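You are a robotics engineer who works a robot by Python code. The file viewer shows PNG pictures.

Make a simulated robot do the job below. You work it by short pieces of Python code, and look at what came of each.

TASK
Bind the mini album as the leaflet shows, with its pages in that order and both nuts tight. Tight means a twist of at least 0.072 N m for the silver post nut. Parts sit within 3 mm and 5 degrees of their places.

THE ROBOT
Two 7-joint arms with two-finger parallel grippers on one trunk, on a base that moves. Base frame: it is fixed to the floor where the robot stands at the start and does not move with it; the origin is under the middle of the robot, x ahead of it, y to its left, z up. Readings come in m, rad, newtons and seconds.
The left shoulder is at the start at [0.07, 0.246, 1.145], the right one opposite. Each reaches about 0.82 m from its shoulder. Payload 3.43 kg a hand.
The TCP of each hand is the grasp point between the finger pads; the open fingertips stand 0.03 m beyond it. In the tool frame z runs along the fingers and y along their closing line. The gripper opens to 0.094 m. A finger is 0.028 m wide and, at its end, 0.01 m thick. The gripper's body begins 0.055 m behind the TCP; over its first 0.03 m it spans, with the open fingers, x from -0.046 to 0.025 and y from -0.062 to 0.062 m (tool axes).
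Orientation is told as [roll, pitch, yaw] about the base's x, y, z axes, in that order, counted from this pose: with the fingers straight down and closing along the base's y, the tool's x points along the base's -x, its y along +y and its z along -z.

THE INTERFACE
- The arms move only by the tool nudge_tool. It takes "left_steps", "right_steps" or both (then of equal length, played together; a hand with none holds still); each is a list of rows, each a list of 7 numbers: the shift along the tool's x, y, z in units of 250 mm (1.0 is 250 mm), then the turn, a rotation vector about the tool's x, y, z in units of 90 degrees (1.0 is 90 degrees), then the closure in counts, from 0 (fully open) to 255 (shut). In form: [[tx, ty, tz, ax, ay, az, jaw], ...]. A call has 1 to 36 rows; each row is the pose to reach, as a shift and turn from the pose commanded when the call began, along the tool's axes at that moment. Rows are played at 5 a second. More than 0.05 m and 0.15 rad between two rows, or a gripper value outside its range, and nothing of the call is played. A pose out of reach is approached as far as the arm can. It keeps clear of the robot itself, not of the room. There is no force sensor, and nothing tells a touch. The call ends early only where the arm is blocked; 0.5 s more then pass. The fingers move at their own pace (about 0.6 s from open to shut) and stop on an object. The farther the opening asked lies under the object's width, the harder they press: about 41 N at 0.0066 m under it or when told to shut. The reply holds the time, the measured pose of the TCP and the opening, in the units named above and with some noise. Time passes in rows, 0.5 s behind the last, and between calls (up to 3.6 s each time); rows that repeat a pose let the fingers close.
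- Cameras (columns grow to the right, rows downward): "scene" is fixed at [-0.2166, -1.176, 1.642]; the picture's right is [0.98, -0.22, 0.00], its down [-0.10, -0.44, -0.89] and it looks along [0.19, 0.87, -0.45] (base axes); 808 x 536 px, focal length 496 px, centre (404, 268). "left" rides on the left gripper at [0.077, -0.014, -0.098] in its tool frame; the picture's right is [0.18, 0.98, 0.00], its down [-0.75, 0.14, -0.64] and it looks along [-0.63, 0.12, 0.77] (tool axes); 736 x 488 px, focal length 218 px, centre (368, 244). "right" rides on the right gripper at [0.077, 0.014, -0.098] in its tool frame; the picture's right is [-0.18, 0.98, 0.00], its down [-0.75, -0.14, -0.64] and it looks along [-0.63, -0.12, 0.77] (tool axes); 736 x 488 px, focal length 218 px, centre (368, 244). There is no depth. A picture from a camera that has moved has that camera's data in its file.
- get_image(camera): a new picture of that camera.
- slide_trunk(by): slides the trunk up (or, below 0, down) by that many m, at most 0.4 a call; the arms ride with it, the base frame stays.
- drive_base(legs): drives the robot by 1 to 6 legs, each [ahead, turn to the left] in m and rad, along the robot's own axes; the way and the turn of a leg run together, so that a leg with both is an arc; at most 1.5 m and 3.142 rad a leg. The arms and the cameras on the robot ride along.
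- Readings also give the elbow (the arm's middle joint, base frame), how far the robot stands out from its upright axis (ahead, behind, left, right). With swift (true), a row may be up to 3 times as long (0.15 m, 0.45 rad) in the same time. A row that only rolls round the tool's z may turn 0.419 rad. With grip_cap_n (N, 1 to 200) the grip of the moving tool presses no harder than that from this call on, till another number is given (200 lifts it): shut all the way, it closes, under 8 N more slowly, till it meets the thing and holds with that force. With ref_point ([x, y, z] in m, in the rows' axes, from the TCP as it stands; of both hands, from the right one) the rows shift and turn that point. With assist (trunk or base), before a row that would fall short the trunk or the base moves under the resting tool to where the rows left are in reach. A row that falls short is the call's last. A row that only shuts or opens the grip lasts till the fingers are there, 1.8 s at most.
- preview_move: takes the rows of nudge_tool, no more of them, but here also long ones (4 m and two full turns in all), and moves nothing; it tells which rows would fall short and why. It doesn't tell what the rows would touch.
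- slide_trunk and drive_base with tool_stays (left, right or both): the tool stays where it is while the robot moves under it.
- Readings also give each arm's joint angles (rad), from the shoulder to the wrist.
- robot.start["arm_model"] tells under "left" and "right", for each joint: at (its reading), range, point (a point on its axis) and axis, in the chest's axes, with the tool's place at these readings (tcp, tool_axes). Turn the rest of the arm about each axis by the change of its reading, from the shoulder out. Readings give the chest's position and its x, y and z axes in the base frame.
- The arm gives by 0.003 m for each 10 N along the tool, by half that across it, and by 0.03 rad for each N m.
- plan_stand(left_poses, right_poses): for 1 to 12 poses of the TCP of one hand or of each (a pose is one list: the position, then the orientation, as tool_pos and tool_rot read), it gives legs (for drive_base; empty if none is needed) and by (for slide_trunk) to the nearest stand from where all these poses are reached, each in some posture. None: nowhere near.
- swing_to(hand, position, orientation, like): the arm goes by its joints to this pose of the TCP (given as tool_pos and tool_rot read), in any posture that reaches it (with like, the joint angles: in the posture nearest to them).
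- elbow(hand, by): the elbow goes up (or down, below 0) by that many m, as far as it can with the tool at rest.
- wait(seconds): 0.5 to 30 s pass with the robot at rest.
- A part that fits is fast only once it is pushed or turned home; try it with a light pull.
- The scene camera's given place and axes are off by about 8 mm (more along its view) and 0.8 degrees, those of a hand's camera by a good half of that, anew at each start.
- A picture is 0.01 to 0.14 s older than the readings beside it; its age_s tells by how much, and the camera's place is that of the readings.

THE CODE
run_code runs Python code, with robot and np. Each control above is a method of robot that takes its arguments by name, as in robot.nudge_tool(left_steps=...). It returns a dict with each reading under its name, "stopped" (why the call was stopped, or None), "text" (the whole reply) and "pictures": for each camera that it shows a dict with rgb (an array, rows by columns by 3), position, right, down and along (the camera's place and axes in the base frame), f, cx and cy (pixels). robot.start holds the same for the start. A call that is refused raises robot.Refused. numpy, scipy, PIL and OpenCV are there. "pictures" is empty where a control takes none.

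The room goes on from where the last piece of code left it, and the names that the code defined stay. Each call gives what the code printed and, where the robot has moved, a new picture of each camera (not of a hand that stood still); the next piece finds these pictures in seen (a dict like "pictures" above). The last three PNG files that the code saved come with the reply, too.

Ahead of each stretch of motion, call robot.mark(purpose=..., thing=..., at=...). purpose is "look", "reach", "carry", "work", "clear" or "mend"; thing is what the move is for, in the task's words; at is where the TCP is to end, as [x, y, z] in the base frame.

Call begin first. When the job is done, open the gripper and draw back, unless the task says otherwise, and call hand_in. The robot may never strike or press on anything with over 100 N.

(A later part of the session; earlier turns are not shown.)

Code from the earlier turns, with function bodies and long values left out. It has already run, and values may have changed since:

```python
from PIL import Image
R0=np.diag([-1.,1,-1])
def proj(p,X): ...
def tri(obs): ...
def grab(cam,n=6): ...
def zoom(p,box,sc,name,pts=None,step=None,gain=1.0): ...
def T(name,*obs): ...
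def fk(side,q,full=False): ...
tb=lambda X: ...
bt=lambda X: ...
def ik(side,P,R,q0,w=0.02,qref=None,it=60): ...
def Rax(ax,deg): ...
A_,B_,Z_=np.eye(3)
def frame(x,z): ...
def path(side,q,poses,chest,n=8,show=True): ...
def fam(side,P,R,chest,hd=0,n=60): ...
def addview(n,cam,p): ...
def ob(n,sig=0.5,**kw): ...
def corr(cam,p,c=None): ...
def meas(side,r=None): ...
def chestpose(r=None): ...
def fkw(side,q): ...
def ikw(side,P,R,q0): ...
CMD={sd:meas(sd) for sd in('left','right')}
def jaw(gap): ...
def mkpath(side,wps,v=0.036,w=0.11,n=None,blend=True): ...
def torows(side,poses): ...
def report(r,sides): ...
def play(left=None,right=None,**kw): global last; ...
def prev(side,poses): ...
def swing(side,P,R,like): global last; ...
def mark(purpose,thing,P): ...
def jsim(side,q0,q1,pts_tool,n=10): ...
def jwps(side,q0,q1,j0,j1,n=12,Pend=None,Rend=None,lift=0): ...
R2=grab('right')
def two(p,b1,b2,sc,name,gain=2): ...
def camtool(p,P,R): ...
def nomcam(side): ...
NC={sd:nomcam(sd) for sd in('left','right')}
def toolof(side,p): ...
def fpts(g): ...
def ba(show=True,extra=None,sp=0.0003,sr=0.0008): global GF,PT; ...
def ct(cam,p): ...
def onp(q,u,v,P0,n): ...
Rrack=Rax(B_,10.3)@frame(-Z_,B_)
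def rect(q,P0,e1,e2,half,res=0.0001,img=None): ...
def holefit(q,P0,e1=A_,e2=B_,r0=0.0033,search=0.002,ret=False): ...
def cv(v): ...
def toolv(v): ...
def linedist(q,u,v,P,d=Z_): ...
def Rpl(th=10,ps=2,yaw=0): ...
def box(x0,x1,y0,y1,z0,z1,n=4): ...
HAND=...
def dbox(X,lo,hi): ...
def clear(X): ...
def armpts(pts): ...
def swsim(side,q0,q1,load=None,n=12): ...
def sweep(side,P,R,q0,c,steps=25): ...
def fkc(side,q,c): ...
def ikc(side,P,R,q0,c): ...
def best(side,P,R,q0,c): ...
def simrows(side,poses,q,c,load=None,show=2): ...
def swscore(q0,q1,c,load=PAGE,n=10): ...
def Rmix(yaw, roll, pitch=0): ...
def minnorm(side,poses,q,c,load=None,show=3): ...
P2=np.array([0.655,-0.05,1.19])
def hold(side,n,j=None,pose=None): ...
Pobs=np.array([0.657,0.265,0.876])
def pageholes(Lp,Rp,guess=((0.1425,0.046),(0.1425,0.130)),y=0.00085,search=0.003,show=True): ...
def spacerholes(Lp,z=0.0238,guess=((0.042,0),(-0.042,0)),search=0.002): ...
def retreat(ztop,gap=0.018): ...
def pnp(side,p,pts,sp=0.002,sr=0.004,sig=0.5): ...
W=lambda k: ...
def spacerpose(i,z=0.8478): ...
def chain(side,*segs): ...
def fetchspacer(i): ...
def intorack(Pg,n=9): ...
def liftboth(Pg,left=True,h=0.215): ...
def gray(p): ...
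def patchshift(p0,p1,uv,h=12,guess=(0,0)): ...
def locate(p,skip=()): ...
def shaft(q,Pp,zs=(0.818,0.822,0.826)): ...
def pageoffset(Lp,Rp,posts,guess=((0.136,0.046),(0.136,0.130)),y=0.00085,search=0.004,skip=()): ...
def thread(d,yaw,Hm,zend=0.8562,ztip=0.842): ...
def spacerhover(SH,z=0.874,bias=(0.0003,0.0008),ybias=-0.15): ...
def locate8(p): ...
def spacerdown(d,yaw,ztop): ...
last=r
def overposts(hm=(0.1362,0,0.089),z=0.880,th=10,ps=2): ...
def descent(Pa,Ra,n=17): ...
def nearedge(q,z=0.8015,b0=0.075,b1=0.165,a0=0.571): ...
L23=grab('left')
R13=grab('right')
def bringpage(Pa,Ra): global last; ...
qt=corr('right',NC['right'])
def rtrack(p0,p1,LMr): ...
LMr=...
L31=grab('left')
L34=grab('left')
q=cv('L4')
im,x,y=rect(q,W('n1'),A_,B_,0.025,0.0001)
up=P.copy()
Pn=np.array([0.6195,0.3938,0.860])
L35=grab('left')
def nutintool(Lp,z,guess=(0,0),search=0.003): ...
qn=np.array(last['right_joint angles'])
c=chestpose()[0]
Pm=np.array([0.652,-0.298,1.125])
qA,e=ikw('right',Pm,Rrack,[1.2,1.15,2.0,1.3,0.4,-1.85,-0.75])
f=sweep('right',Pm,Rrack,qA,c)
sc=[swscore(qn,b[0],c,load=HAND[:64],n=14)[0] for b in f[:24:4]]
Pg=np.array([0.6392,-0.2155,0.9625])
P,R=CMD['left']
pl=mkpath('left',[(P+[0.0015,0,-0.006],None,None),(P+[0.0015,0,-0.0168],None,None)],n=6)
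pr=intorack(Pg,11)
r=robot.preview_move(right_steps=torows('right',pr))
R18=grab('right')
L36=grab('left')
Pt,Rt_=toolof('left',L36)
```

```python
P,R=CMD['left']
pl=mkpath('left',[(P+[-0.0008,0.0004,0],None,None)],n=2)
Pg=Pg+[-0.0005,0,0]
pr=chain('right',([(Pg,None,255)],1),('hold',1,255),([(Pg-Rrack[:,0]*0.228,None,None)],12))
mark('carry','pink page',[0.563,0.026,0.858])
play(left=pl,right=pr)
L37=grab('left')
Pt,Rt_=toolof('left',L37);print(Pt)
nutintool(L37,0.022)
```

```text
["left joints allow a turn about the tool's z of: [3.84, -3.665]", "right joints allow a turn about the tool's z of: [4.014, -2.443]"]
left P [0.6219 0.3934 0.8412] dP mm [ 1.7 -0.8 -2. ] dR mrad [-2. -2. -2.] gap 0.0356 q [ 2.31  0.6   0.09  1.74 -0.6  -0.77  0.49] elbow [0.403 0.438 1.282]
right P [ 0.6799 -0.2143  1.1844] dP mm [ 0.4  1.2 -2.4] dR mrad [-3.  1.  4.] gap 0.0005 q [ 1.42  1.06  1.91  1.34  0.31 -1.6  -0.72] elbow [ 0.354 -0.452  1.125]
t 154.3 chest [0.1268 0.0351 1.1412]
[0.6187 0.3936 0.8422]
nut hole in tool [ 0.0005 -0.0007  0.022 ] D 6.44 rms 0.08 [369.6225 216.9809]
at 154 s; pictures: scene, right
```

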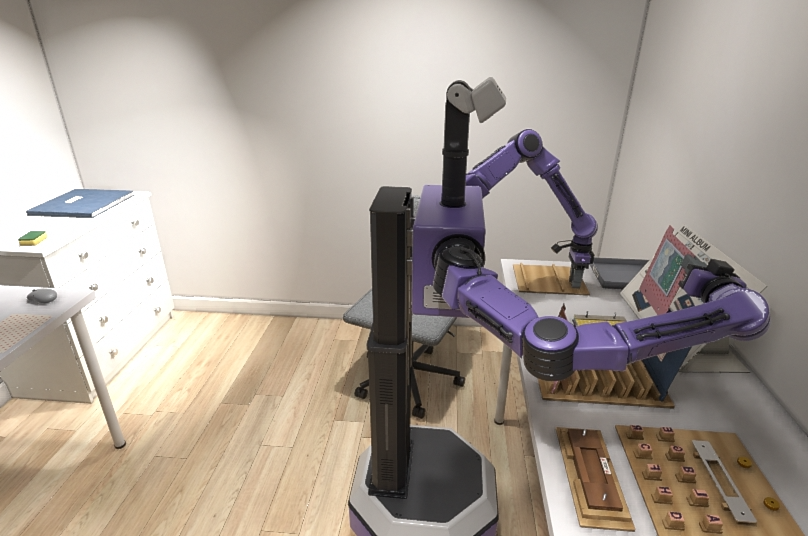

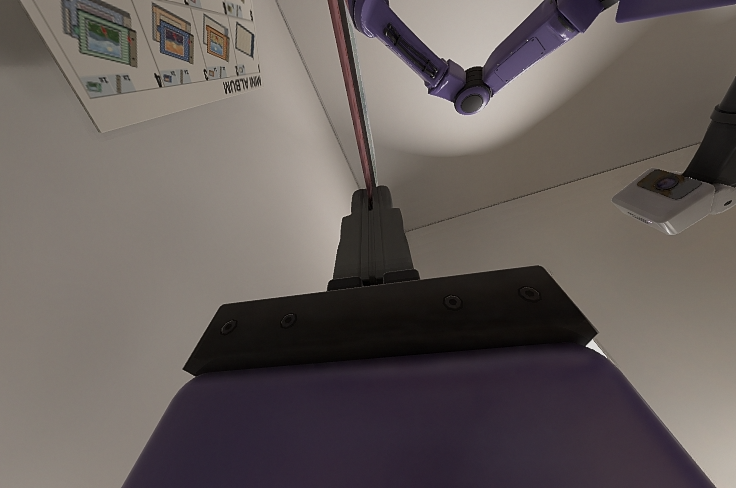

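```python
Ps=CMD['left'][0]
pl=chain('left',('hold',4,255),([(Ps+[0,0,0.025],None,None),(Ps+[0.01,-0.03,0.034],None,None),(Pobs,R0,None)],8))
mark('carry','first nut',Pobs)
play(left=pl,grip_cap_n=14)
L38=grab('left')
N1=nutintool(L38,0.022)
two(L38,(145,40,250,105),(185,190,270,260),7.5,'a.png',gain=1.3)
zoom(L38,(320,160,440,260),8,'b.png',gain=1.5)
```

```text
["left joints allow a turn about the tool's z of: [4.189, -3.142]"]
left P [0.6587 0.2635 0.8743] dP mm [ 1.7 -1.5 -1.7] dR mrad [ 0.  0. -2.] gap 0.0237 q [ 2.26  0.33  0.3   1.67 -0.44 -0.87  0.71] elbow [0.433 0.359 1.295]
t 158.1 chest [0.1268 0.035  1.1408]
nut hole in tool [ 0.0007 -0.0002  0.022 ] D 6.35 rms 0.08 [370.5748 216.8919]
at 158 s; pictures: scene, left, a.png, b.png
```

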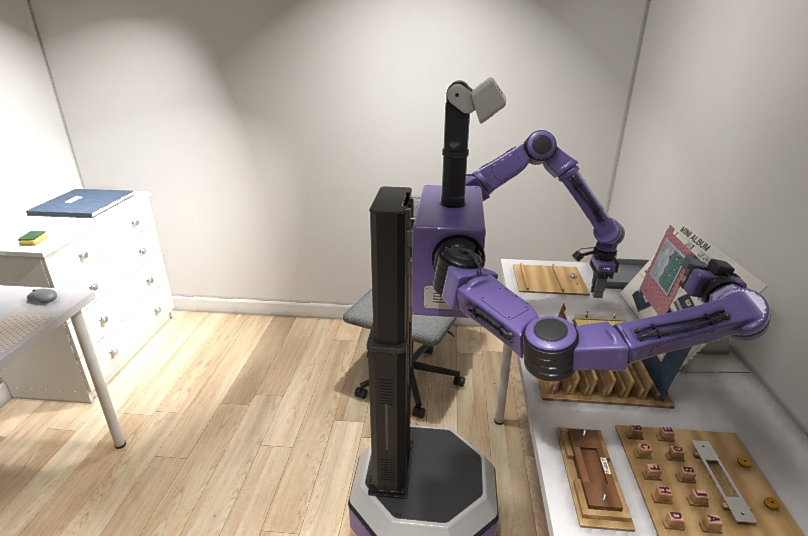

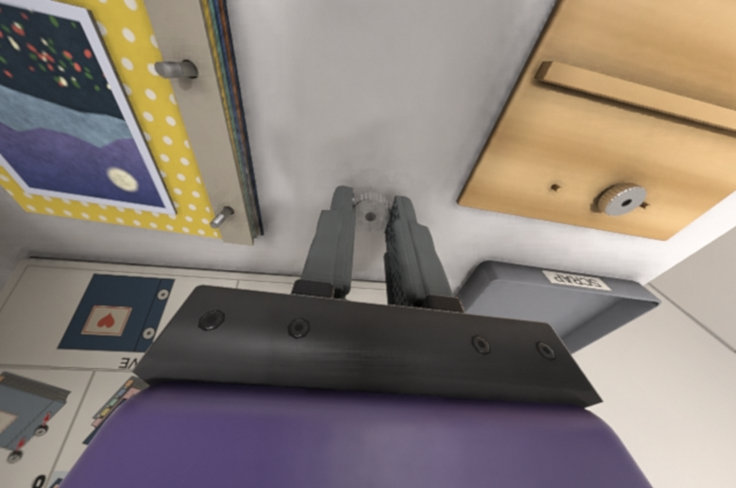

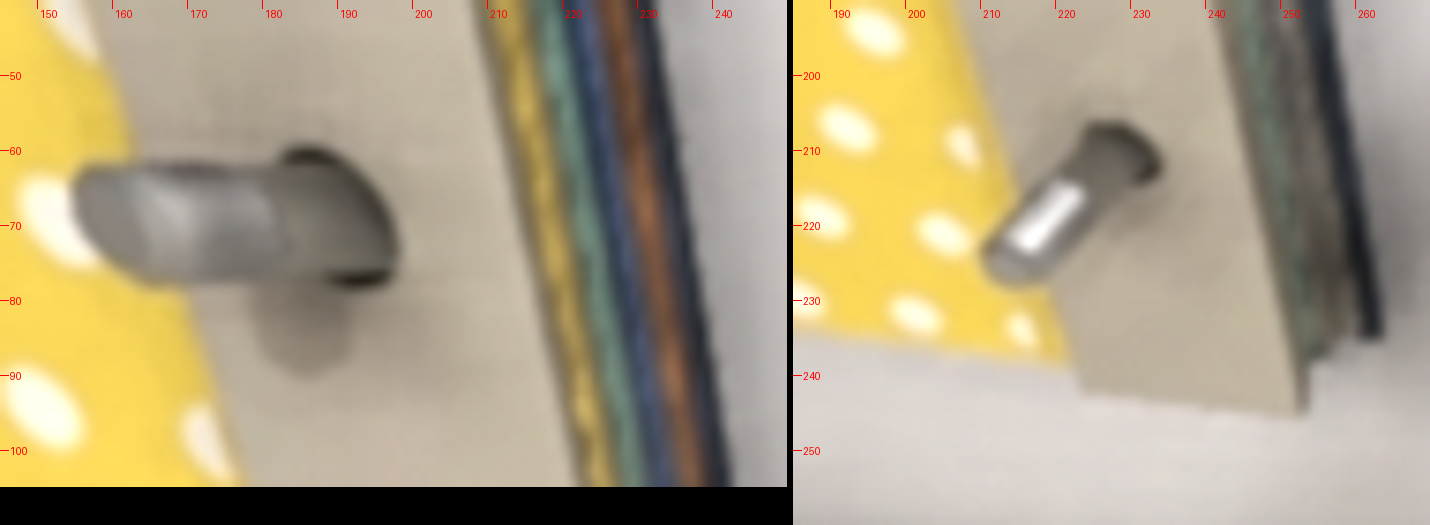

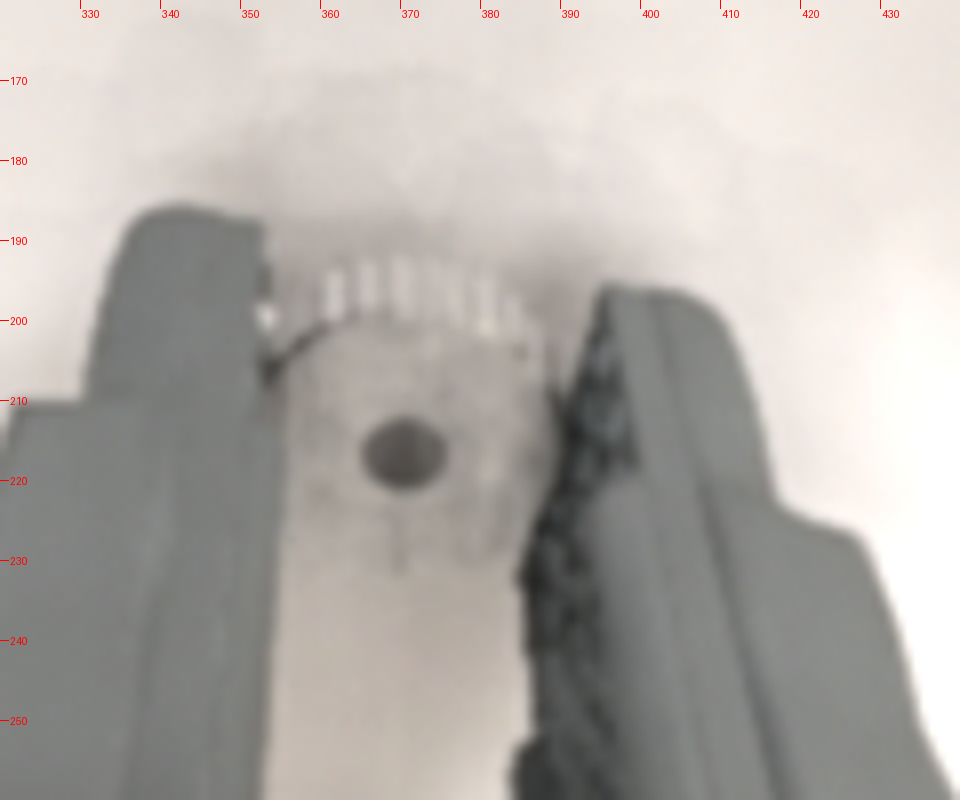

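```python
q,_=locate(L38,skip=(0,7))
POSTS=np.array([onp(q,159.8,70.0,[0,0,.842],Z_),onp(q,214.3,224.9,[0,0,.842],Z_)]);print(POSTS,shaft(q,POSTS[0],(0.828,0.832,0.836)),shaft(q,POSTS[1],(0.828,0.832,0.836)))
def descent(Pa,Ra,n=17):
    return mkpath('right',[([0.555,0.03,1.095],Rmix(3,13,2),None),([0.54,0.036,0.97],Rpl(10,4),None),(Pa+[0,0,0.03],Ra,None),(Pa,Ra,None)],n=n+1)
mark('carry','pink page',[0.563,0.026,0.858])
Pa,Ra=overposts(hm=(0.1352,0,0.088),z=0.877);print(Pa)
bringpage(Pa,Ra)
L39=grab('left');R19=grab('right')
d,yaw,Hm,q=pageoffset(L39,R19,POSTS,skip=(0,7));print(d,yaw,Hm)
two(L39,(120,45,225,100),(190,195,260,255),8,'a.png',gain=1.4)
print('post px',[proj(q,X) for X in POSTS],shaft(q,POSTS[0],(0.826,0.828)))
```

```text
7 features pnp [ 0.3 -0.9 -0.9 -0.6  0.1 -1.2] res [0.3 0.3 0.1 0.1 0.2 0.4 0.1]
[[0.6061 0.1606 0.842 ]
 [0.69   0.1627 0.842 ]] (array([-0.98, -0.22,  0.  ]), [[-2.8, 2.7], [-3.1, 2.9], [-3.1, 2.9]]) (array([-0.64, -0.77,  0.  ]), [[-3.0, 2.7], [-1.5, 1.8], [-3.0, 1.8]])
[0.5638 0.0266 0.877 ]
[np.float64(0.044), np.float64(0.045), np.float64(0.047), np.float64(0.048), np.float64(0.049), np.float64(0.05)]
right P [ 0.6562 -0.05    1.1892] dP mm [ 1.2  0.  -0.8] dR mrad [ 0. -2. -3.] gap 0.0005 q [ 2.08  0.95  1.24  2.33 -0.12  1.08 -0.65] elbow [ 0.36  -0.434  1.225]
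t 161.6 chest [0.1257 0.0367 1.14  ]
right P [ 0.6567 -0.0501  1.1893] dP mm [ 1.7 -0.1 -0.7] dR mrad [-2. -0. -0.] gap 0.0005 q [ 0.92  0.74  2.37  2.33 -0.14  1.23 -1.5 ] elbow [ 0.382 -0.395  1.022]
t 163.6 chest [0.1264 0.0358 1.142 ]
every row is in reach
["right joints allow a turn about the tool's z of: [3.665, -2.269]"]
right P [0.5632 0.0251 0.8758] dP mm [-0.6 -1.6 -1.2] dR mrad [ 1.  2. -0.] gap 0.0005 q [ 0.78  0.44  1.41  1.99 -1.48  1.99 -0.72] elbow [ 0.378 -0.308  0.94 ]
t 167.6 chest [0.1269 0.0359 1.1411]
7 features pnp [ 0.8 -1.4 -0.5 -0.1 -1.  -1.6] res [0.2 0.5 0.1 0.2 0.3 0.4 0.2]
hole [0.6067 0.1582 0.8522] tool [0.1337 0.0008 0.0454] D 7.29 rms 0.06 px [134.1479  70.3218]
hole [0.6907 0.1601 0.8492] tool [0.1338 0.0008 0.1294] D 6.92 rms 0.18 px [203.9249 231.3159]
scale 0.9978 raw offset mm [[-0.6, 2.3, -10.2], [-0.7, 2.5, -7.2]] scaled [[-0.6, 2.1, -10.4], [-0.5, 2.3, -7.5]]
[-0.0006  0.0023 -0.0089] 0.1475281131555592 [[0.6067 0.1584 0.8524]
 [0.6905 0.1603 0.8494]]
post px [array([158.5736,  69.0813]), array([213.7151, 224.6779])] (array([-0.98, -0.22,  0.  ]), [[-3.2, 2.9], [-3.2, 2.8]])
at 168 s; pictures: scene, right, a.png
```

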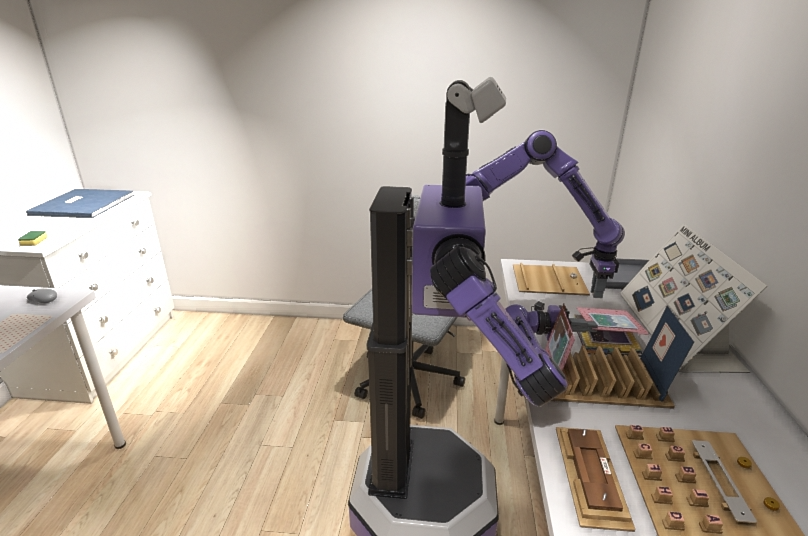

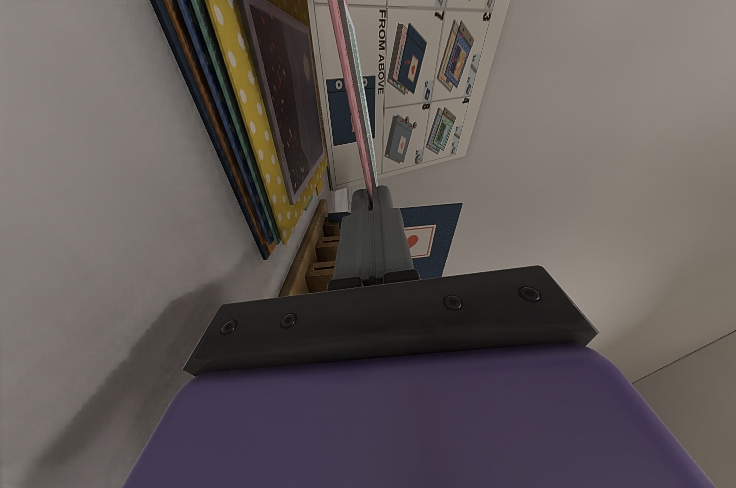

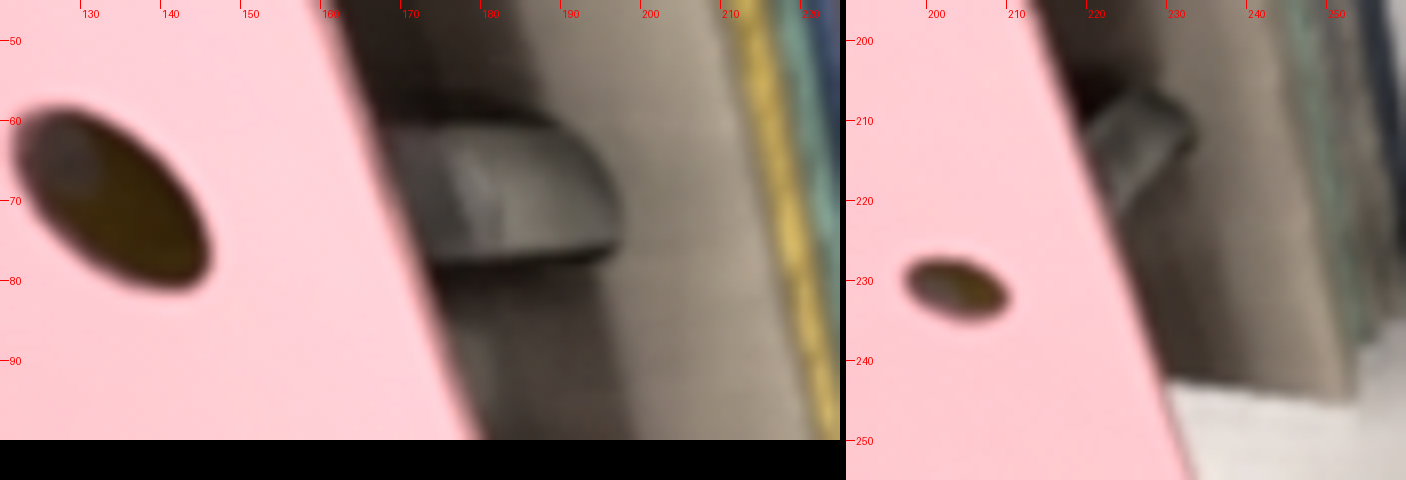

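```python
P,R=CMD['right']
play(right=mkpath('right',[(P+[-0.0003,0.002,-0.0035],None,None)],n=2))
L40=grab('left');R20=grab('right')
q,_=locate(L40,skip=(0,7))
for uv in[(260,232),(228,20),(250,243)]:print(patchshift(L38,L40,uv,h=5)[0]-uv,end=' ')
POSTS=np.array([onp(q,159.6,69.8,[0,0,.842],Z_),onp(q,214.2,224.9,[0,0,.842],Z_)]);print(POSTS)
d,yaw,Hm,q=pageoffset(L40,R20,POSTS,skip=(0,7));print(d,yaw,Hm)
two(L40,(120,45,225,100),(190,195,260,255),8,'a.png',gain=1.4)
P0,R0_=toolof('right',R19);P,R=rtrack(R19,R20,LMr[7:]+LMr[:2]);print('holes moved',[np.round((P+R@h-P0-R0_@h)*1000,2) for h in(np.array([0.135,0,0.046]),np.array([0.135,0,0.13]))])
```

```text
["right joints allow a turn about the tool's z of: [3.665, -2.269]"]
right P [0.5636 0.0282 0.8725] dP mm [ 0.  -0.4 -1. ] dR mrad [ 1.  2. -0.] gap 0.0005 q [ 0.78  0.42  1.4   1.97 -1.48  1.99 -0.71] elbow [ 0.379 -0.304  0.943]
t 168.3 chest [0.1269 0.0359 1.1411]
7 features pnp [ 0.8 -1.6 -0.4 -0.2 -0.8 -1.3] res [0.3 0.4 0.2 0.1 0.2 0.4 0.1]
[-0.25  0.  ] [0.   2.25] [ 3. -8.] [[0.6062 0.1611 0.842 ]
 [0.6899 0.1632 0.842 ]]
7 features pnp [ 0.8 -1.6 -0.4 -0.2 -0.8 -1.3] res [0.3 0.4 0.2 0.1 0.2 0.4 0.1]
hole [0.6066 0.1616 0.8485] tool [0.1352 0.0009 0.0469] D 7.25 rms 0.09 px [149.7113  71.5292]
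hole [0.6905 0.1636 0.8454] tool [0.1354 0.0009 0.1309] D 6.91 rms 0.15 px [212.3368 228.6131]
scale 0.9962 raw offset mm [[-0.3, -0.4, -6.5], [-0.6, -0.4, -3.4]] scaled [[-0.2, -0.8, -6.9], [-0.2, -0.7, -3.8]]
[-0.0003 -0.0007 -0.0052] 0.032995576119830124 [[0.6065 0.1618 0.8488]
 [0.6902 0.1638 0.8457]]
10 pnp [ 0.2 -2.1 -0.3 -1.5  0.1 -1.2] res [1.9 0.2 0.2 0.2 0.4 0.4 2.6 3.  0.5 0.9]
holes moved [array([-0.49,  3.4 , -3.38]), array([-0.49,  3.25, -3.51])]
at 168 s; pictures: scene, right, a.png
```

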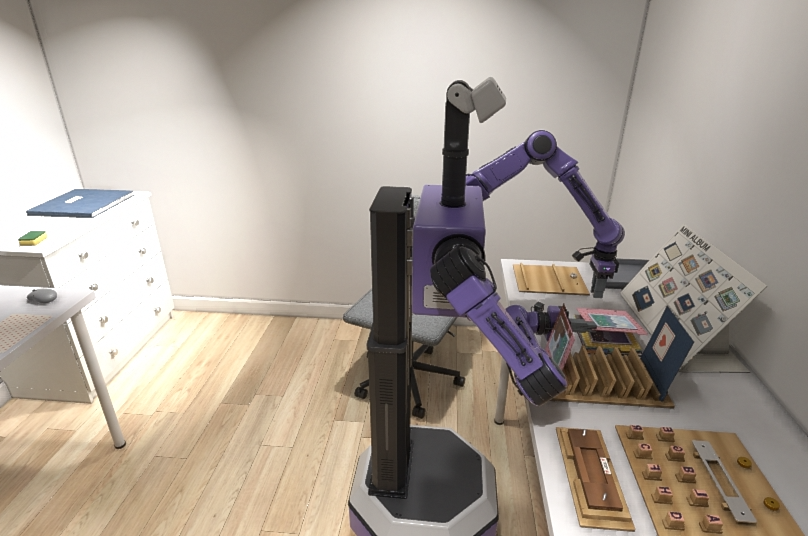

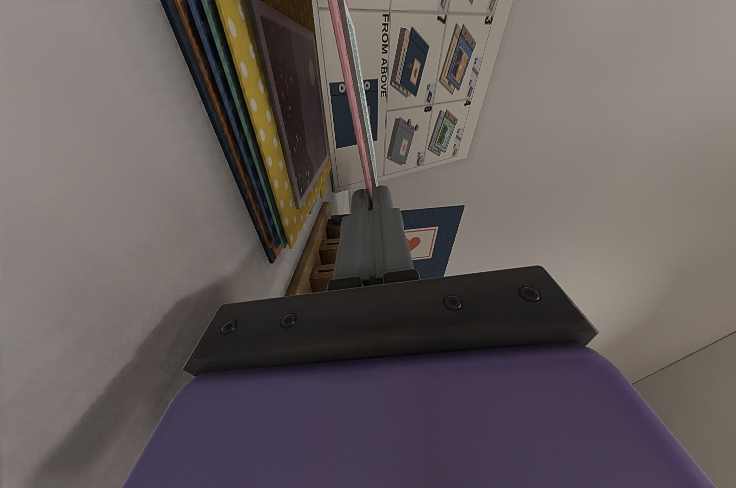

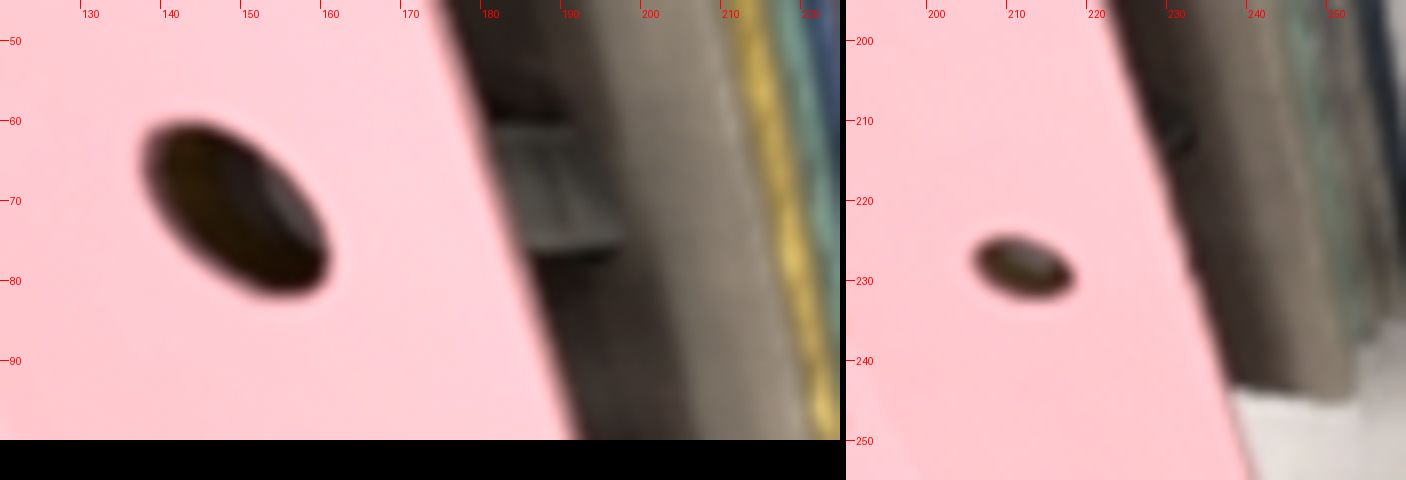

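```python
P,R=CMD['right'];P1=P+[-0.0002,-0.0004,-0.0025];Pd=P1.copy();Pd[2]=0.8585
play(right=mkpath('right',[(P1,None,None),(Pd,None,None)],n=6))
L41=grab('left')
two(L41,(145,40,250,105),(185,190,270,260),7.5,'a.png',gain=1.1)
```

```text
["right joints allow a turn about the tool's z of: [3.665, -2.269]"]
right P [0.5633 0.0278 0.8582] dP mm [-0.1 -0.4 -0.3] dR mrad [1. 0. 0.] gap 0.0005 q [ 0.77  0.41  1.39  1.93 -1.49  1.98 -0.67] elbow [ 0.383 -0.302  0.937]
t 169.7 chest [0.1268 0.0357 1.1411]
at 170 s; pictures: scene, right, a.png
```

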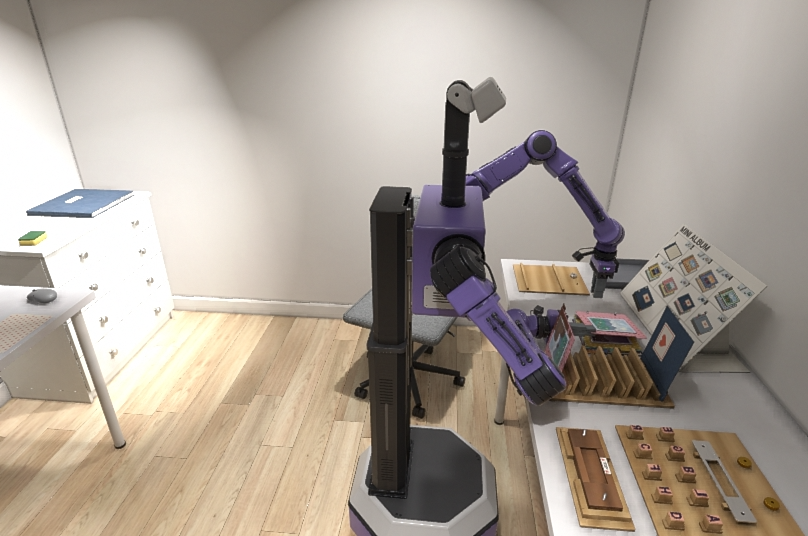

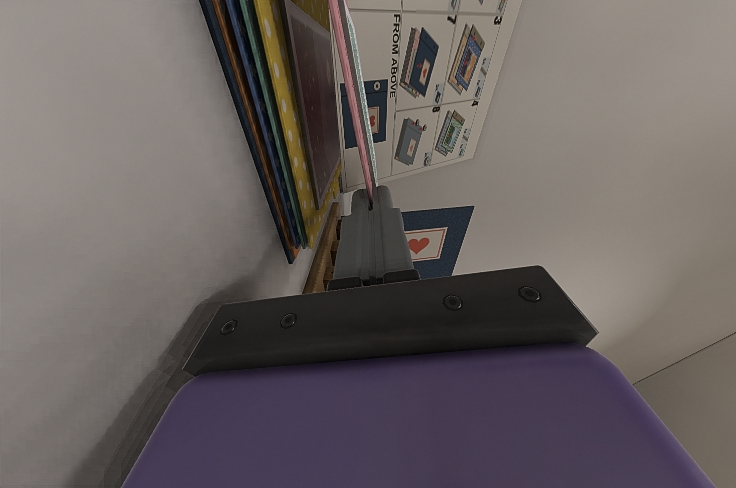

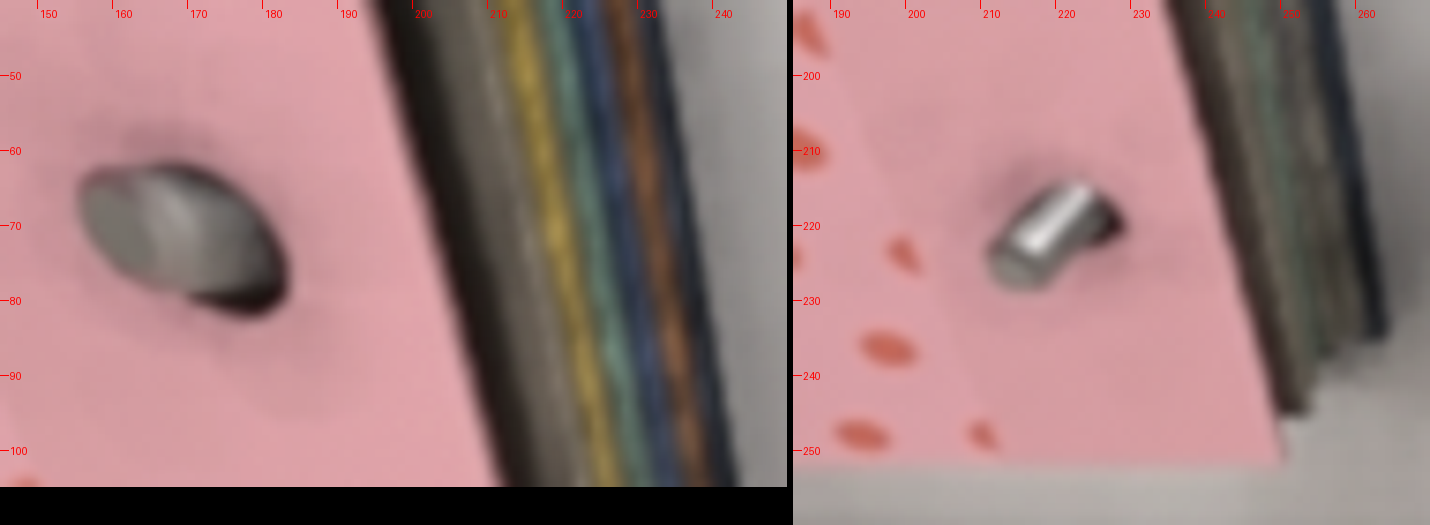

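```python
pr=retreat(0.8212)
r=robot.preview_move(right_steps=torows('right',pr));print(r['text'])
assert 'every row' in r['text']
mark('clear','pink page',P2)
play(right=pr)
L42=grab('left');R21=grab('right')
zoom(L42,(0,0,300,290),4,'a.png',gain=1.2)
# front cover's plane from the earlier side views
for nm,p,uvs in(('R18',R18,[(279,291),(75,20)]),('R13',R13,[(193,314),(10,170)]),('R2',R2,[(241,214),(101,0)])):
    pass
zoom(R18,(40,0,340,300),4,'b.png',gain=2.2)
qn=np.array(last['right_joint angles']);c=chestpose()[0]
for Pm in([0.73,-0.295,1.14],[0.7275,-0.2195,0.976],[0.745,-0.2195,1.08],[0.762,-0.2195,1.165]):
    print(Pm,ikw('right',Pm,Rrack,[1.3,0.85,2.0,0.8,0.4,-1.95,-0.65]))
```

```text
every row is in reach
["right joints allow a turn about the tool's z of: [4.712, -3.491]"]
right P [ 0.6553 -0.0493  1.1878] dP mm [ 0.3  0.7 -2.2] dR mrad [3. 2. 1.] gap 0.0259 q [ 1.12  0.86  2.18  2.33 -0.12  1.19 -1.3 ] elbow [ 0.384 -0.418  1.066]
t 175.8 chest [0.1265 0.0364 1.1393]
[0.73, -0.295, 1.14] (array([ 1.3877,  0.8249,  2.0104,  0.7407,  0.4373, -2.1235, -0.5496]), np.float64(3.4025407092596755e-06))
[0.7275, -0.2195, 0.976] (array([ 1.1011,  0.7549,  1.9567,  0.846 ,  0.3108, -1.8617, -0.9832]), np.float64(1.7419435648948694e-06))
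[0.745, -0.2195, 1.08] (array([ 1.2765,  0.7725,  1.9703,  0.88  ,  0.3006, -1.844 , -0.7973]), np.float64(4.9975011631441626e-06))
[0.762, -0.2195, 1.165] (array([ 1.4539,  0.6884,  1.9793,  0.7367,  0.3141, -1.9255, -0.6148]), np.float64(1.1842685876273252e-06))
at 176 s; pictures: scene, right, a.png, b.png
```

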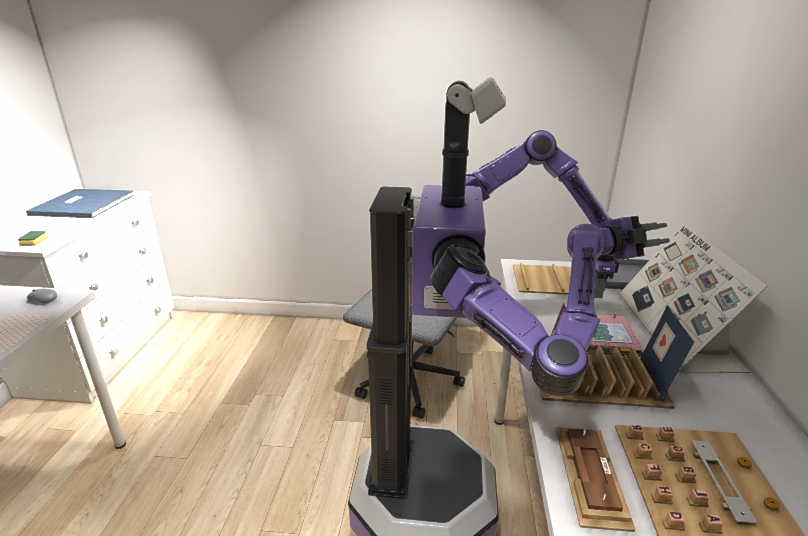

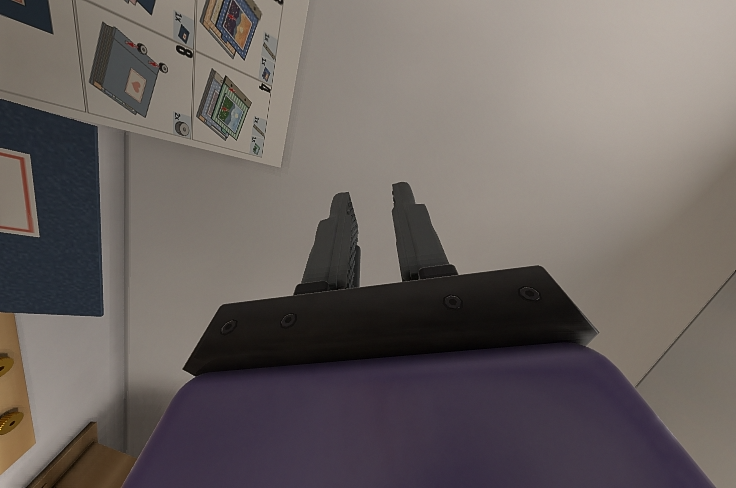

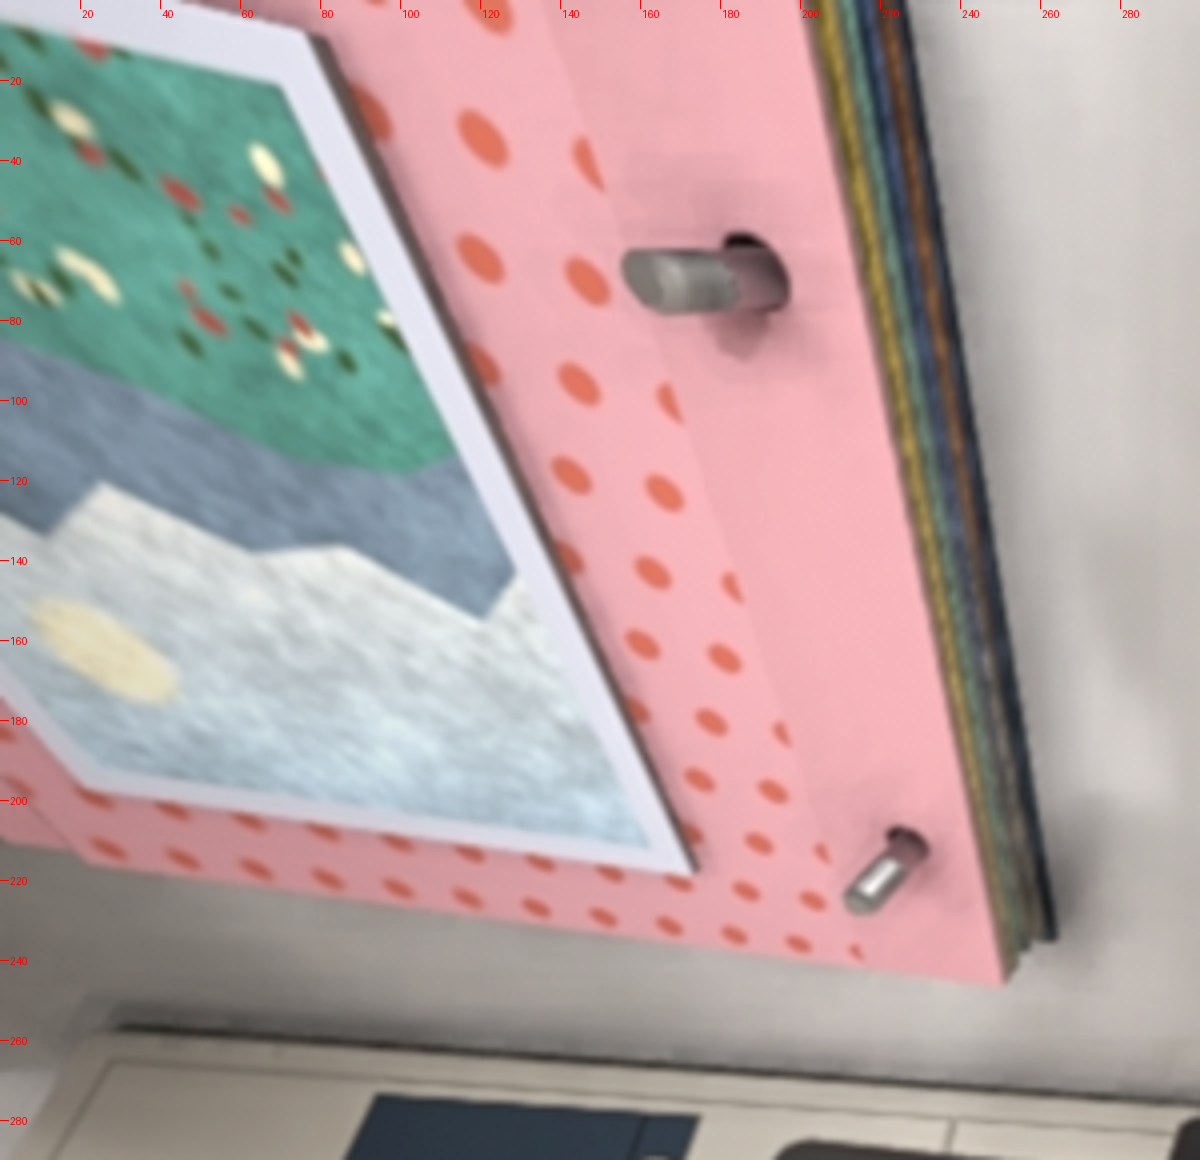

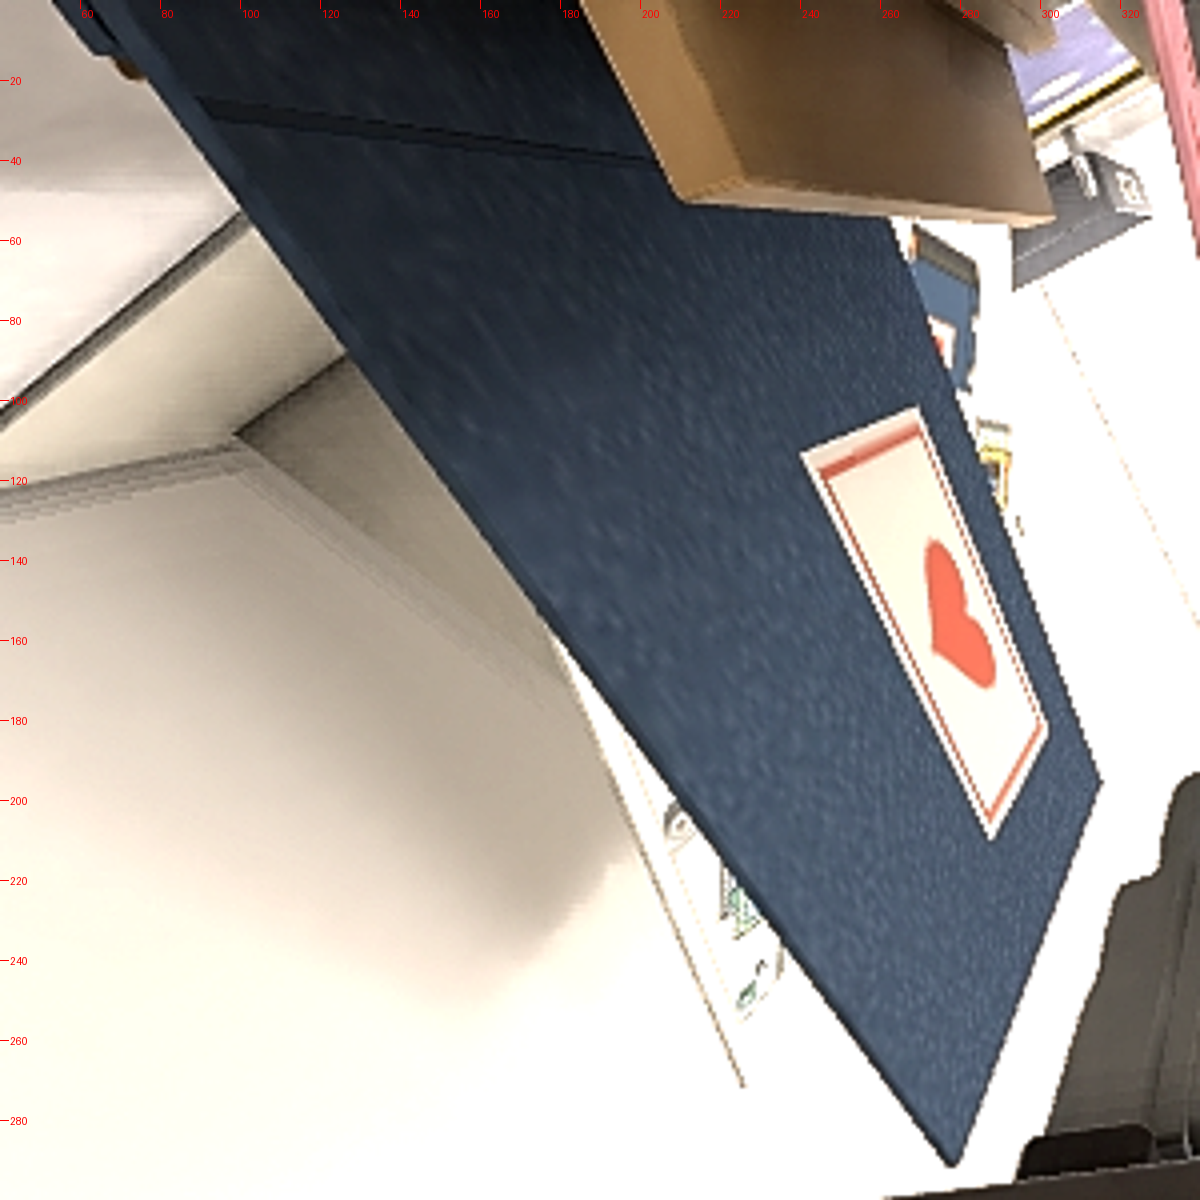

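```python
q=ct('right',R18)
for nm,a,b in[('back',(76,19),(276.7,290.5)),('front',(82,14),(279.7,290.5)),('pink back',(352.3,120),(378.3,243.5))]:
    bb=-0.202 if 'pink' in nm else -0.207
    A=onp(q,*a,[0,bb,0],B_);B=onp(q,*b,[0,bb,0],B_);print(nm,A,B,np.degrees(np.arctan2(B[0]-A[0],B[2]-A[2])),'a at 0.963:',A[0]+(B[0]-A[0])*(0.963-A[2])/(B[2]-A[2]))
print(toolof('right',R18)[0])
qn=np.array(last['right_joint angles']);c=chestpose()[0]
Pm=np.array([0.725,-0.295,1.15]);qA,e=ikw('right',Pm,Rrack,[1.38,0.83,2.0,0.76,0.44,-2.1,-0.55])
f=sweep('right',Pm,Rrack,qA,c);sc=[swscore(qn,b[0],c,load=HAND[:64],n=14)[0] for b in f[:24:4]];print(qA,sc)
```

```text
back [ 0.7044 -0.207   0.8442] [ 0.7298 -0.207   0.9889] 9.941492929657388 a at 0.963: 0.7252340579581792
front [ 0.7012 -0.207   0.8441] [ 0.7277 -0.207   0.9897] 10.293244183549861 a at 0.963: 0.7228059008002543
pink back [ 0.6308 -0.202   0.9055] [ 0.6437 -0.202   0.9771] 10.164154508486874 a at 0.963: 0.6411491634926367
[ 0.6402 -0.2146  0.9598]
[ 1.3962  0.855   2.0056  0.79    0.4339 -2.0934 -0.5464] [np.float64(0.108), np.float64(0.106), np.float64(0.094), np.float64(0.068), np.float64(0.04), np.float64(0.005)]
at 176 s; pictures: none, as the robot has not moved
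```

```python
Pg=np.array([0.7228,-0.220,0.963])
mark('reach','front cover',Pg)
swing('right',Pm,Rrack,qA)
pr=intorack(Pg,11)
r=robot.preview_move(right_steps=torows('right',pr));print(r['text'])
assert 'every row' in r['text']
play(right=pr)
R22=grab('right')
zoom(R22,(280,100,480,300),5,'a.png',gain=1.9,pts=[proj(qt,[x,y,0.013]) for x in(-0.028,0,0.03,0.06) for y in(-0.0013,0.0013)])
```

```text
right P [ 0.7259 -0.2941  1.1494] dP mm [ 0.9  0.9 -0.6] dR mrad [-0.  2. -4.] gap 0.0259 q [ 1.41  0.86  1.96  0.8   0.46 -2.08 -0.56] elbow [ 0.397 -0.416  1.12 ]
t 180.1 chest [0.1264 0.0362 1.1392]
every row is in reach
["right joints allow a turn about the tool's z of: [4.189, -2.094]"]
right P [ 0.7232 -0.2206  0.9619] dP mm [ 0.4 -0.6 -1.1] dR mrad [ 0.  5. -1.] gap 0.0259 q [ 1.13  0.78  1.83  0.86  0.39 -1.84 -1.05] elbow [ 0.395 -0.398  1.051]
t 182.8 chest [0.1265 0.0364 1.1392]
at 183 s; pictures: scene, right, a.png
```

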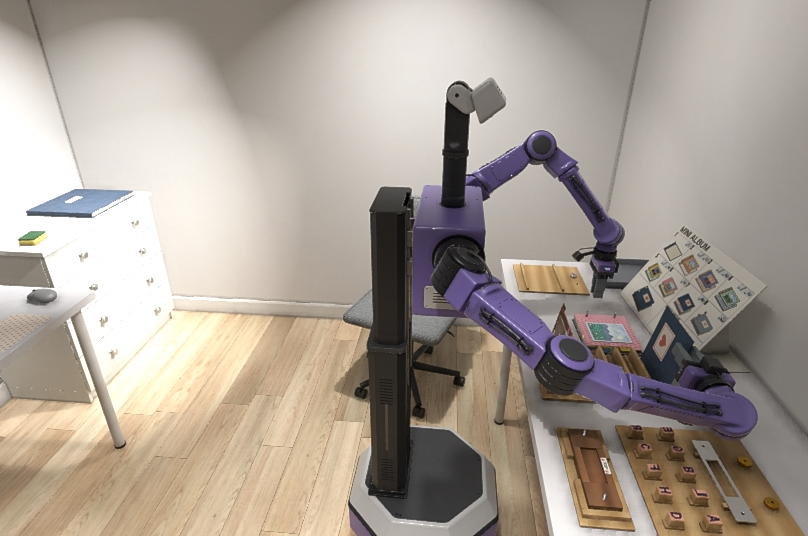

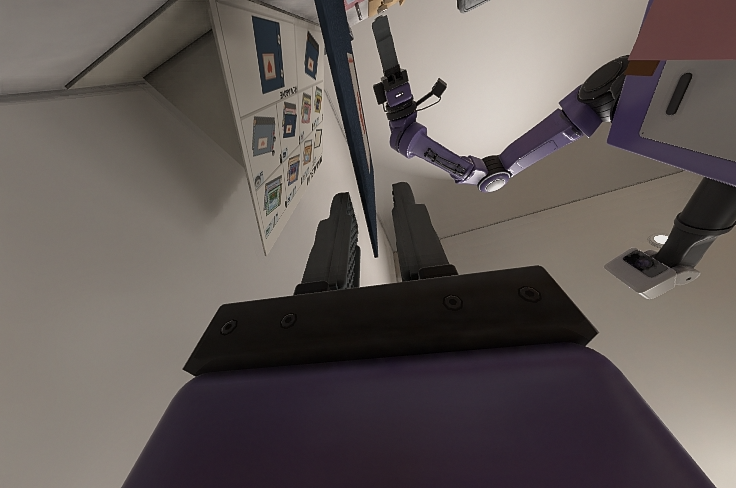

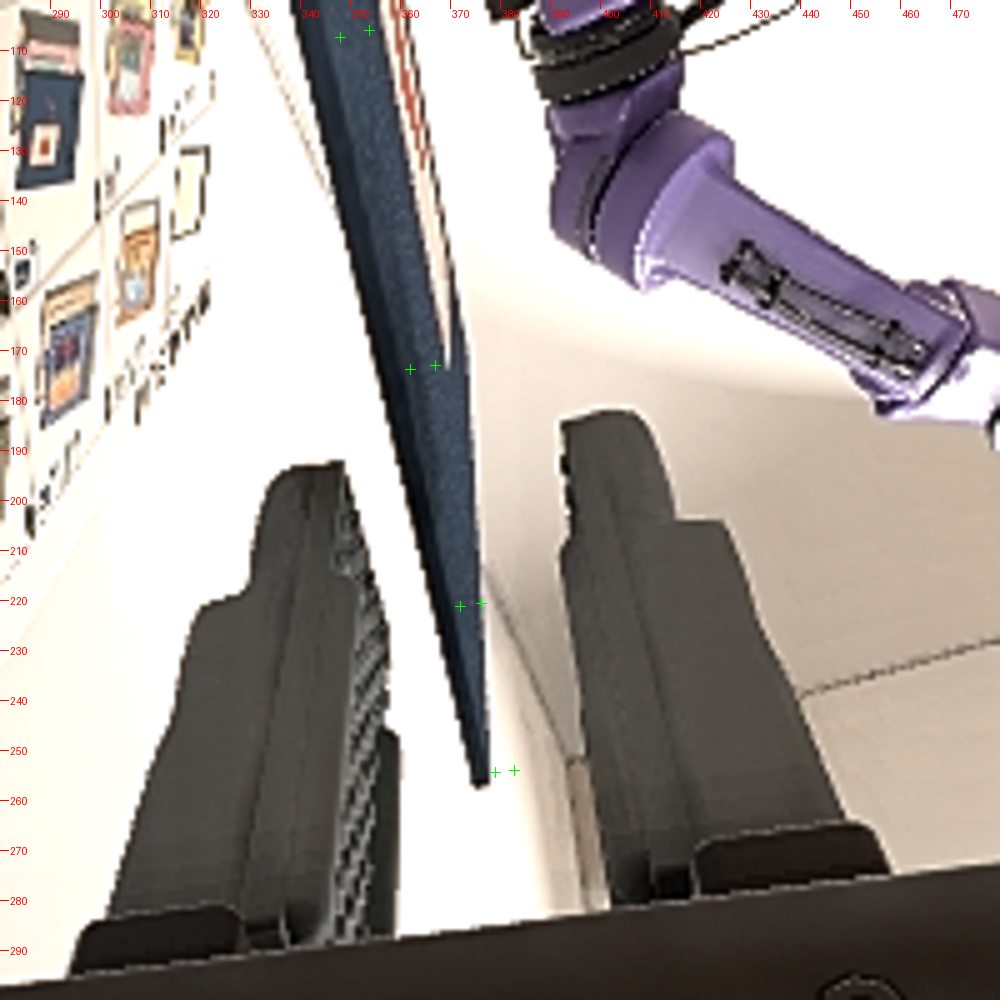

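```python
for uv in[(338,100),(343.5,100),(374.3,257.5),(377.7,257)]: print(uv,onp(qt,*uv,[0,0,0.013],Z_))
Pg=Pg-Rrack[:,1]*0.003
pr=chain('right',([(Pg,None,jaw(.02))],2),('hold',2,255),([(Pg-Rrack[:,0]*0.205,None,None)],12))
r=robot.preview_move(right_steps=torows('right',pr));print(r['text'])
assert 'every row' in r['text']
mark('carry','front cover',[0.559,0.026,0.858])
play(right=pr)
R23=grab('right');L43=grab('left')
zoom(R23,(310,0,400,220),5,'a.png',gain=1.8,pts=[proj(qt,[x,y,0.013]) for x in(0.02,0.04,0.06,0.08) for y in(-0.0013,0.0013)])
two(L43,(145,40,250,105),(185,190,270,260),7.5,'b.png',gain=1.1)
```

```text
(338, 100) [ 0.0634 -0.0048  0.013 ]
(343.5, 100) [ 0.063  -0.0025  0.013 ]
(374.3, 257.5) [-0.0301 -0.005   0.013 ]
(377.7, 257) [-0.0301 -0.0026  0.013 ]
every row is in reach
["right joints allow a turn about the tool's z of: [3.84, -2.618]"]
right P [ 0.762  -0.2173  1.1628] dP mm [-0.4  2.7 -1.4] dR mrad [-3.  4. -4.] gap 0.0023 q [ 1.49  0.71  1.86  0.76  0.38 -1.89 -0.66] elbow [ 0.427 -0.383  1.129]
t 186.9 chest [0.1254 0.0366 1.1419]
at 187 s; pictures: scene, right, a.png, b.png
```

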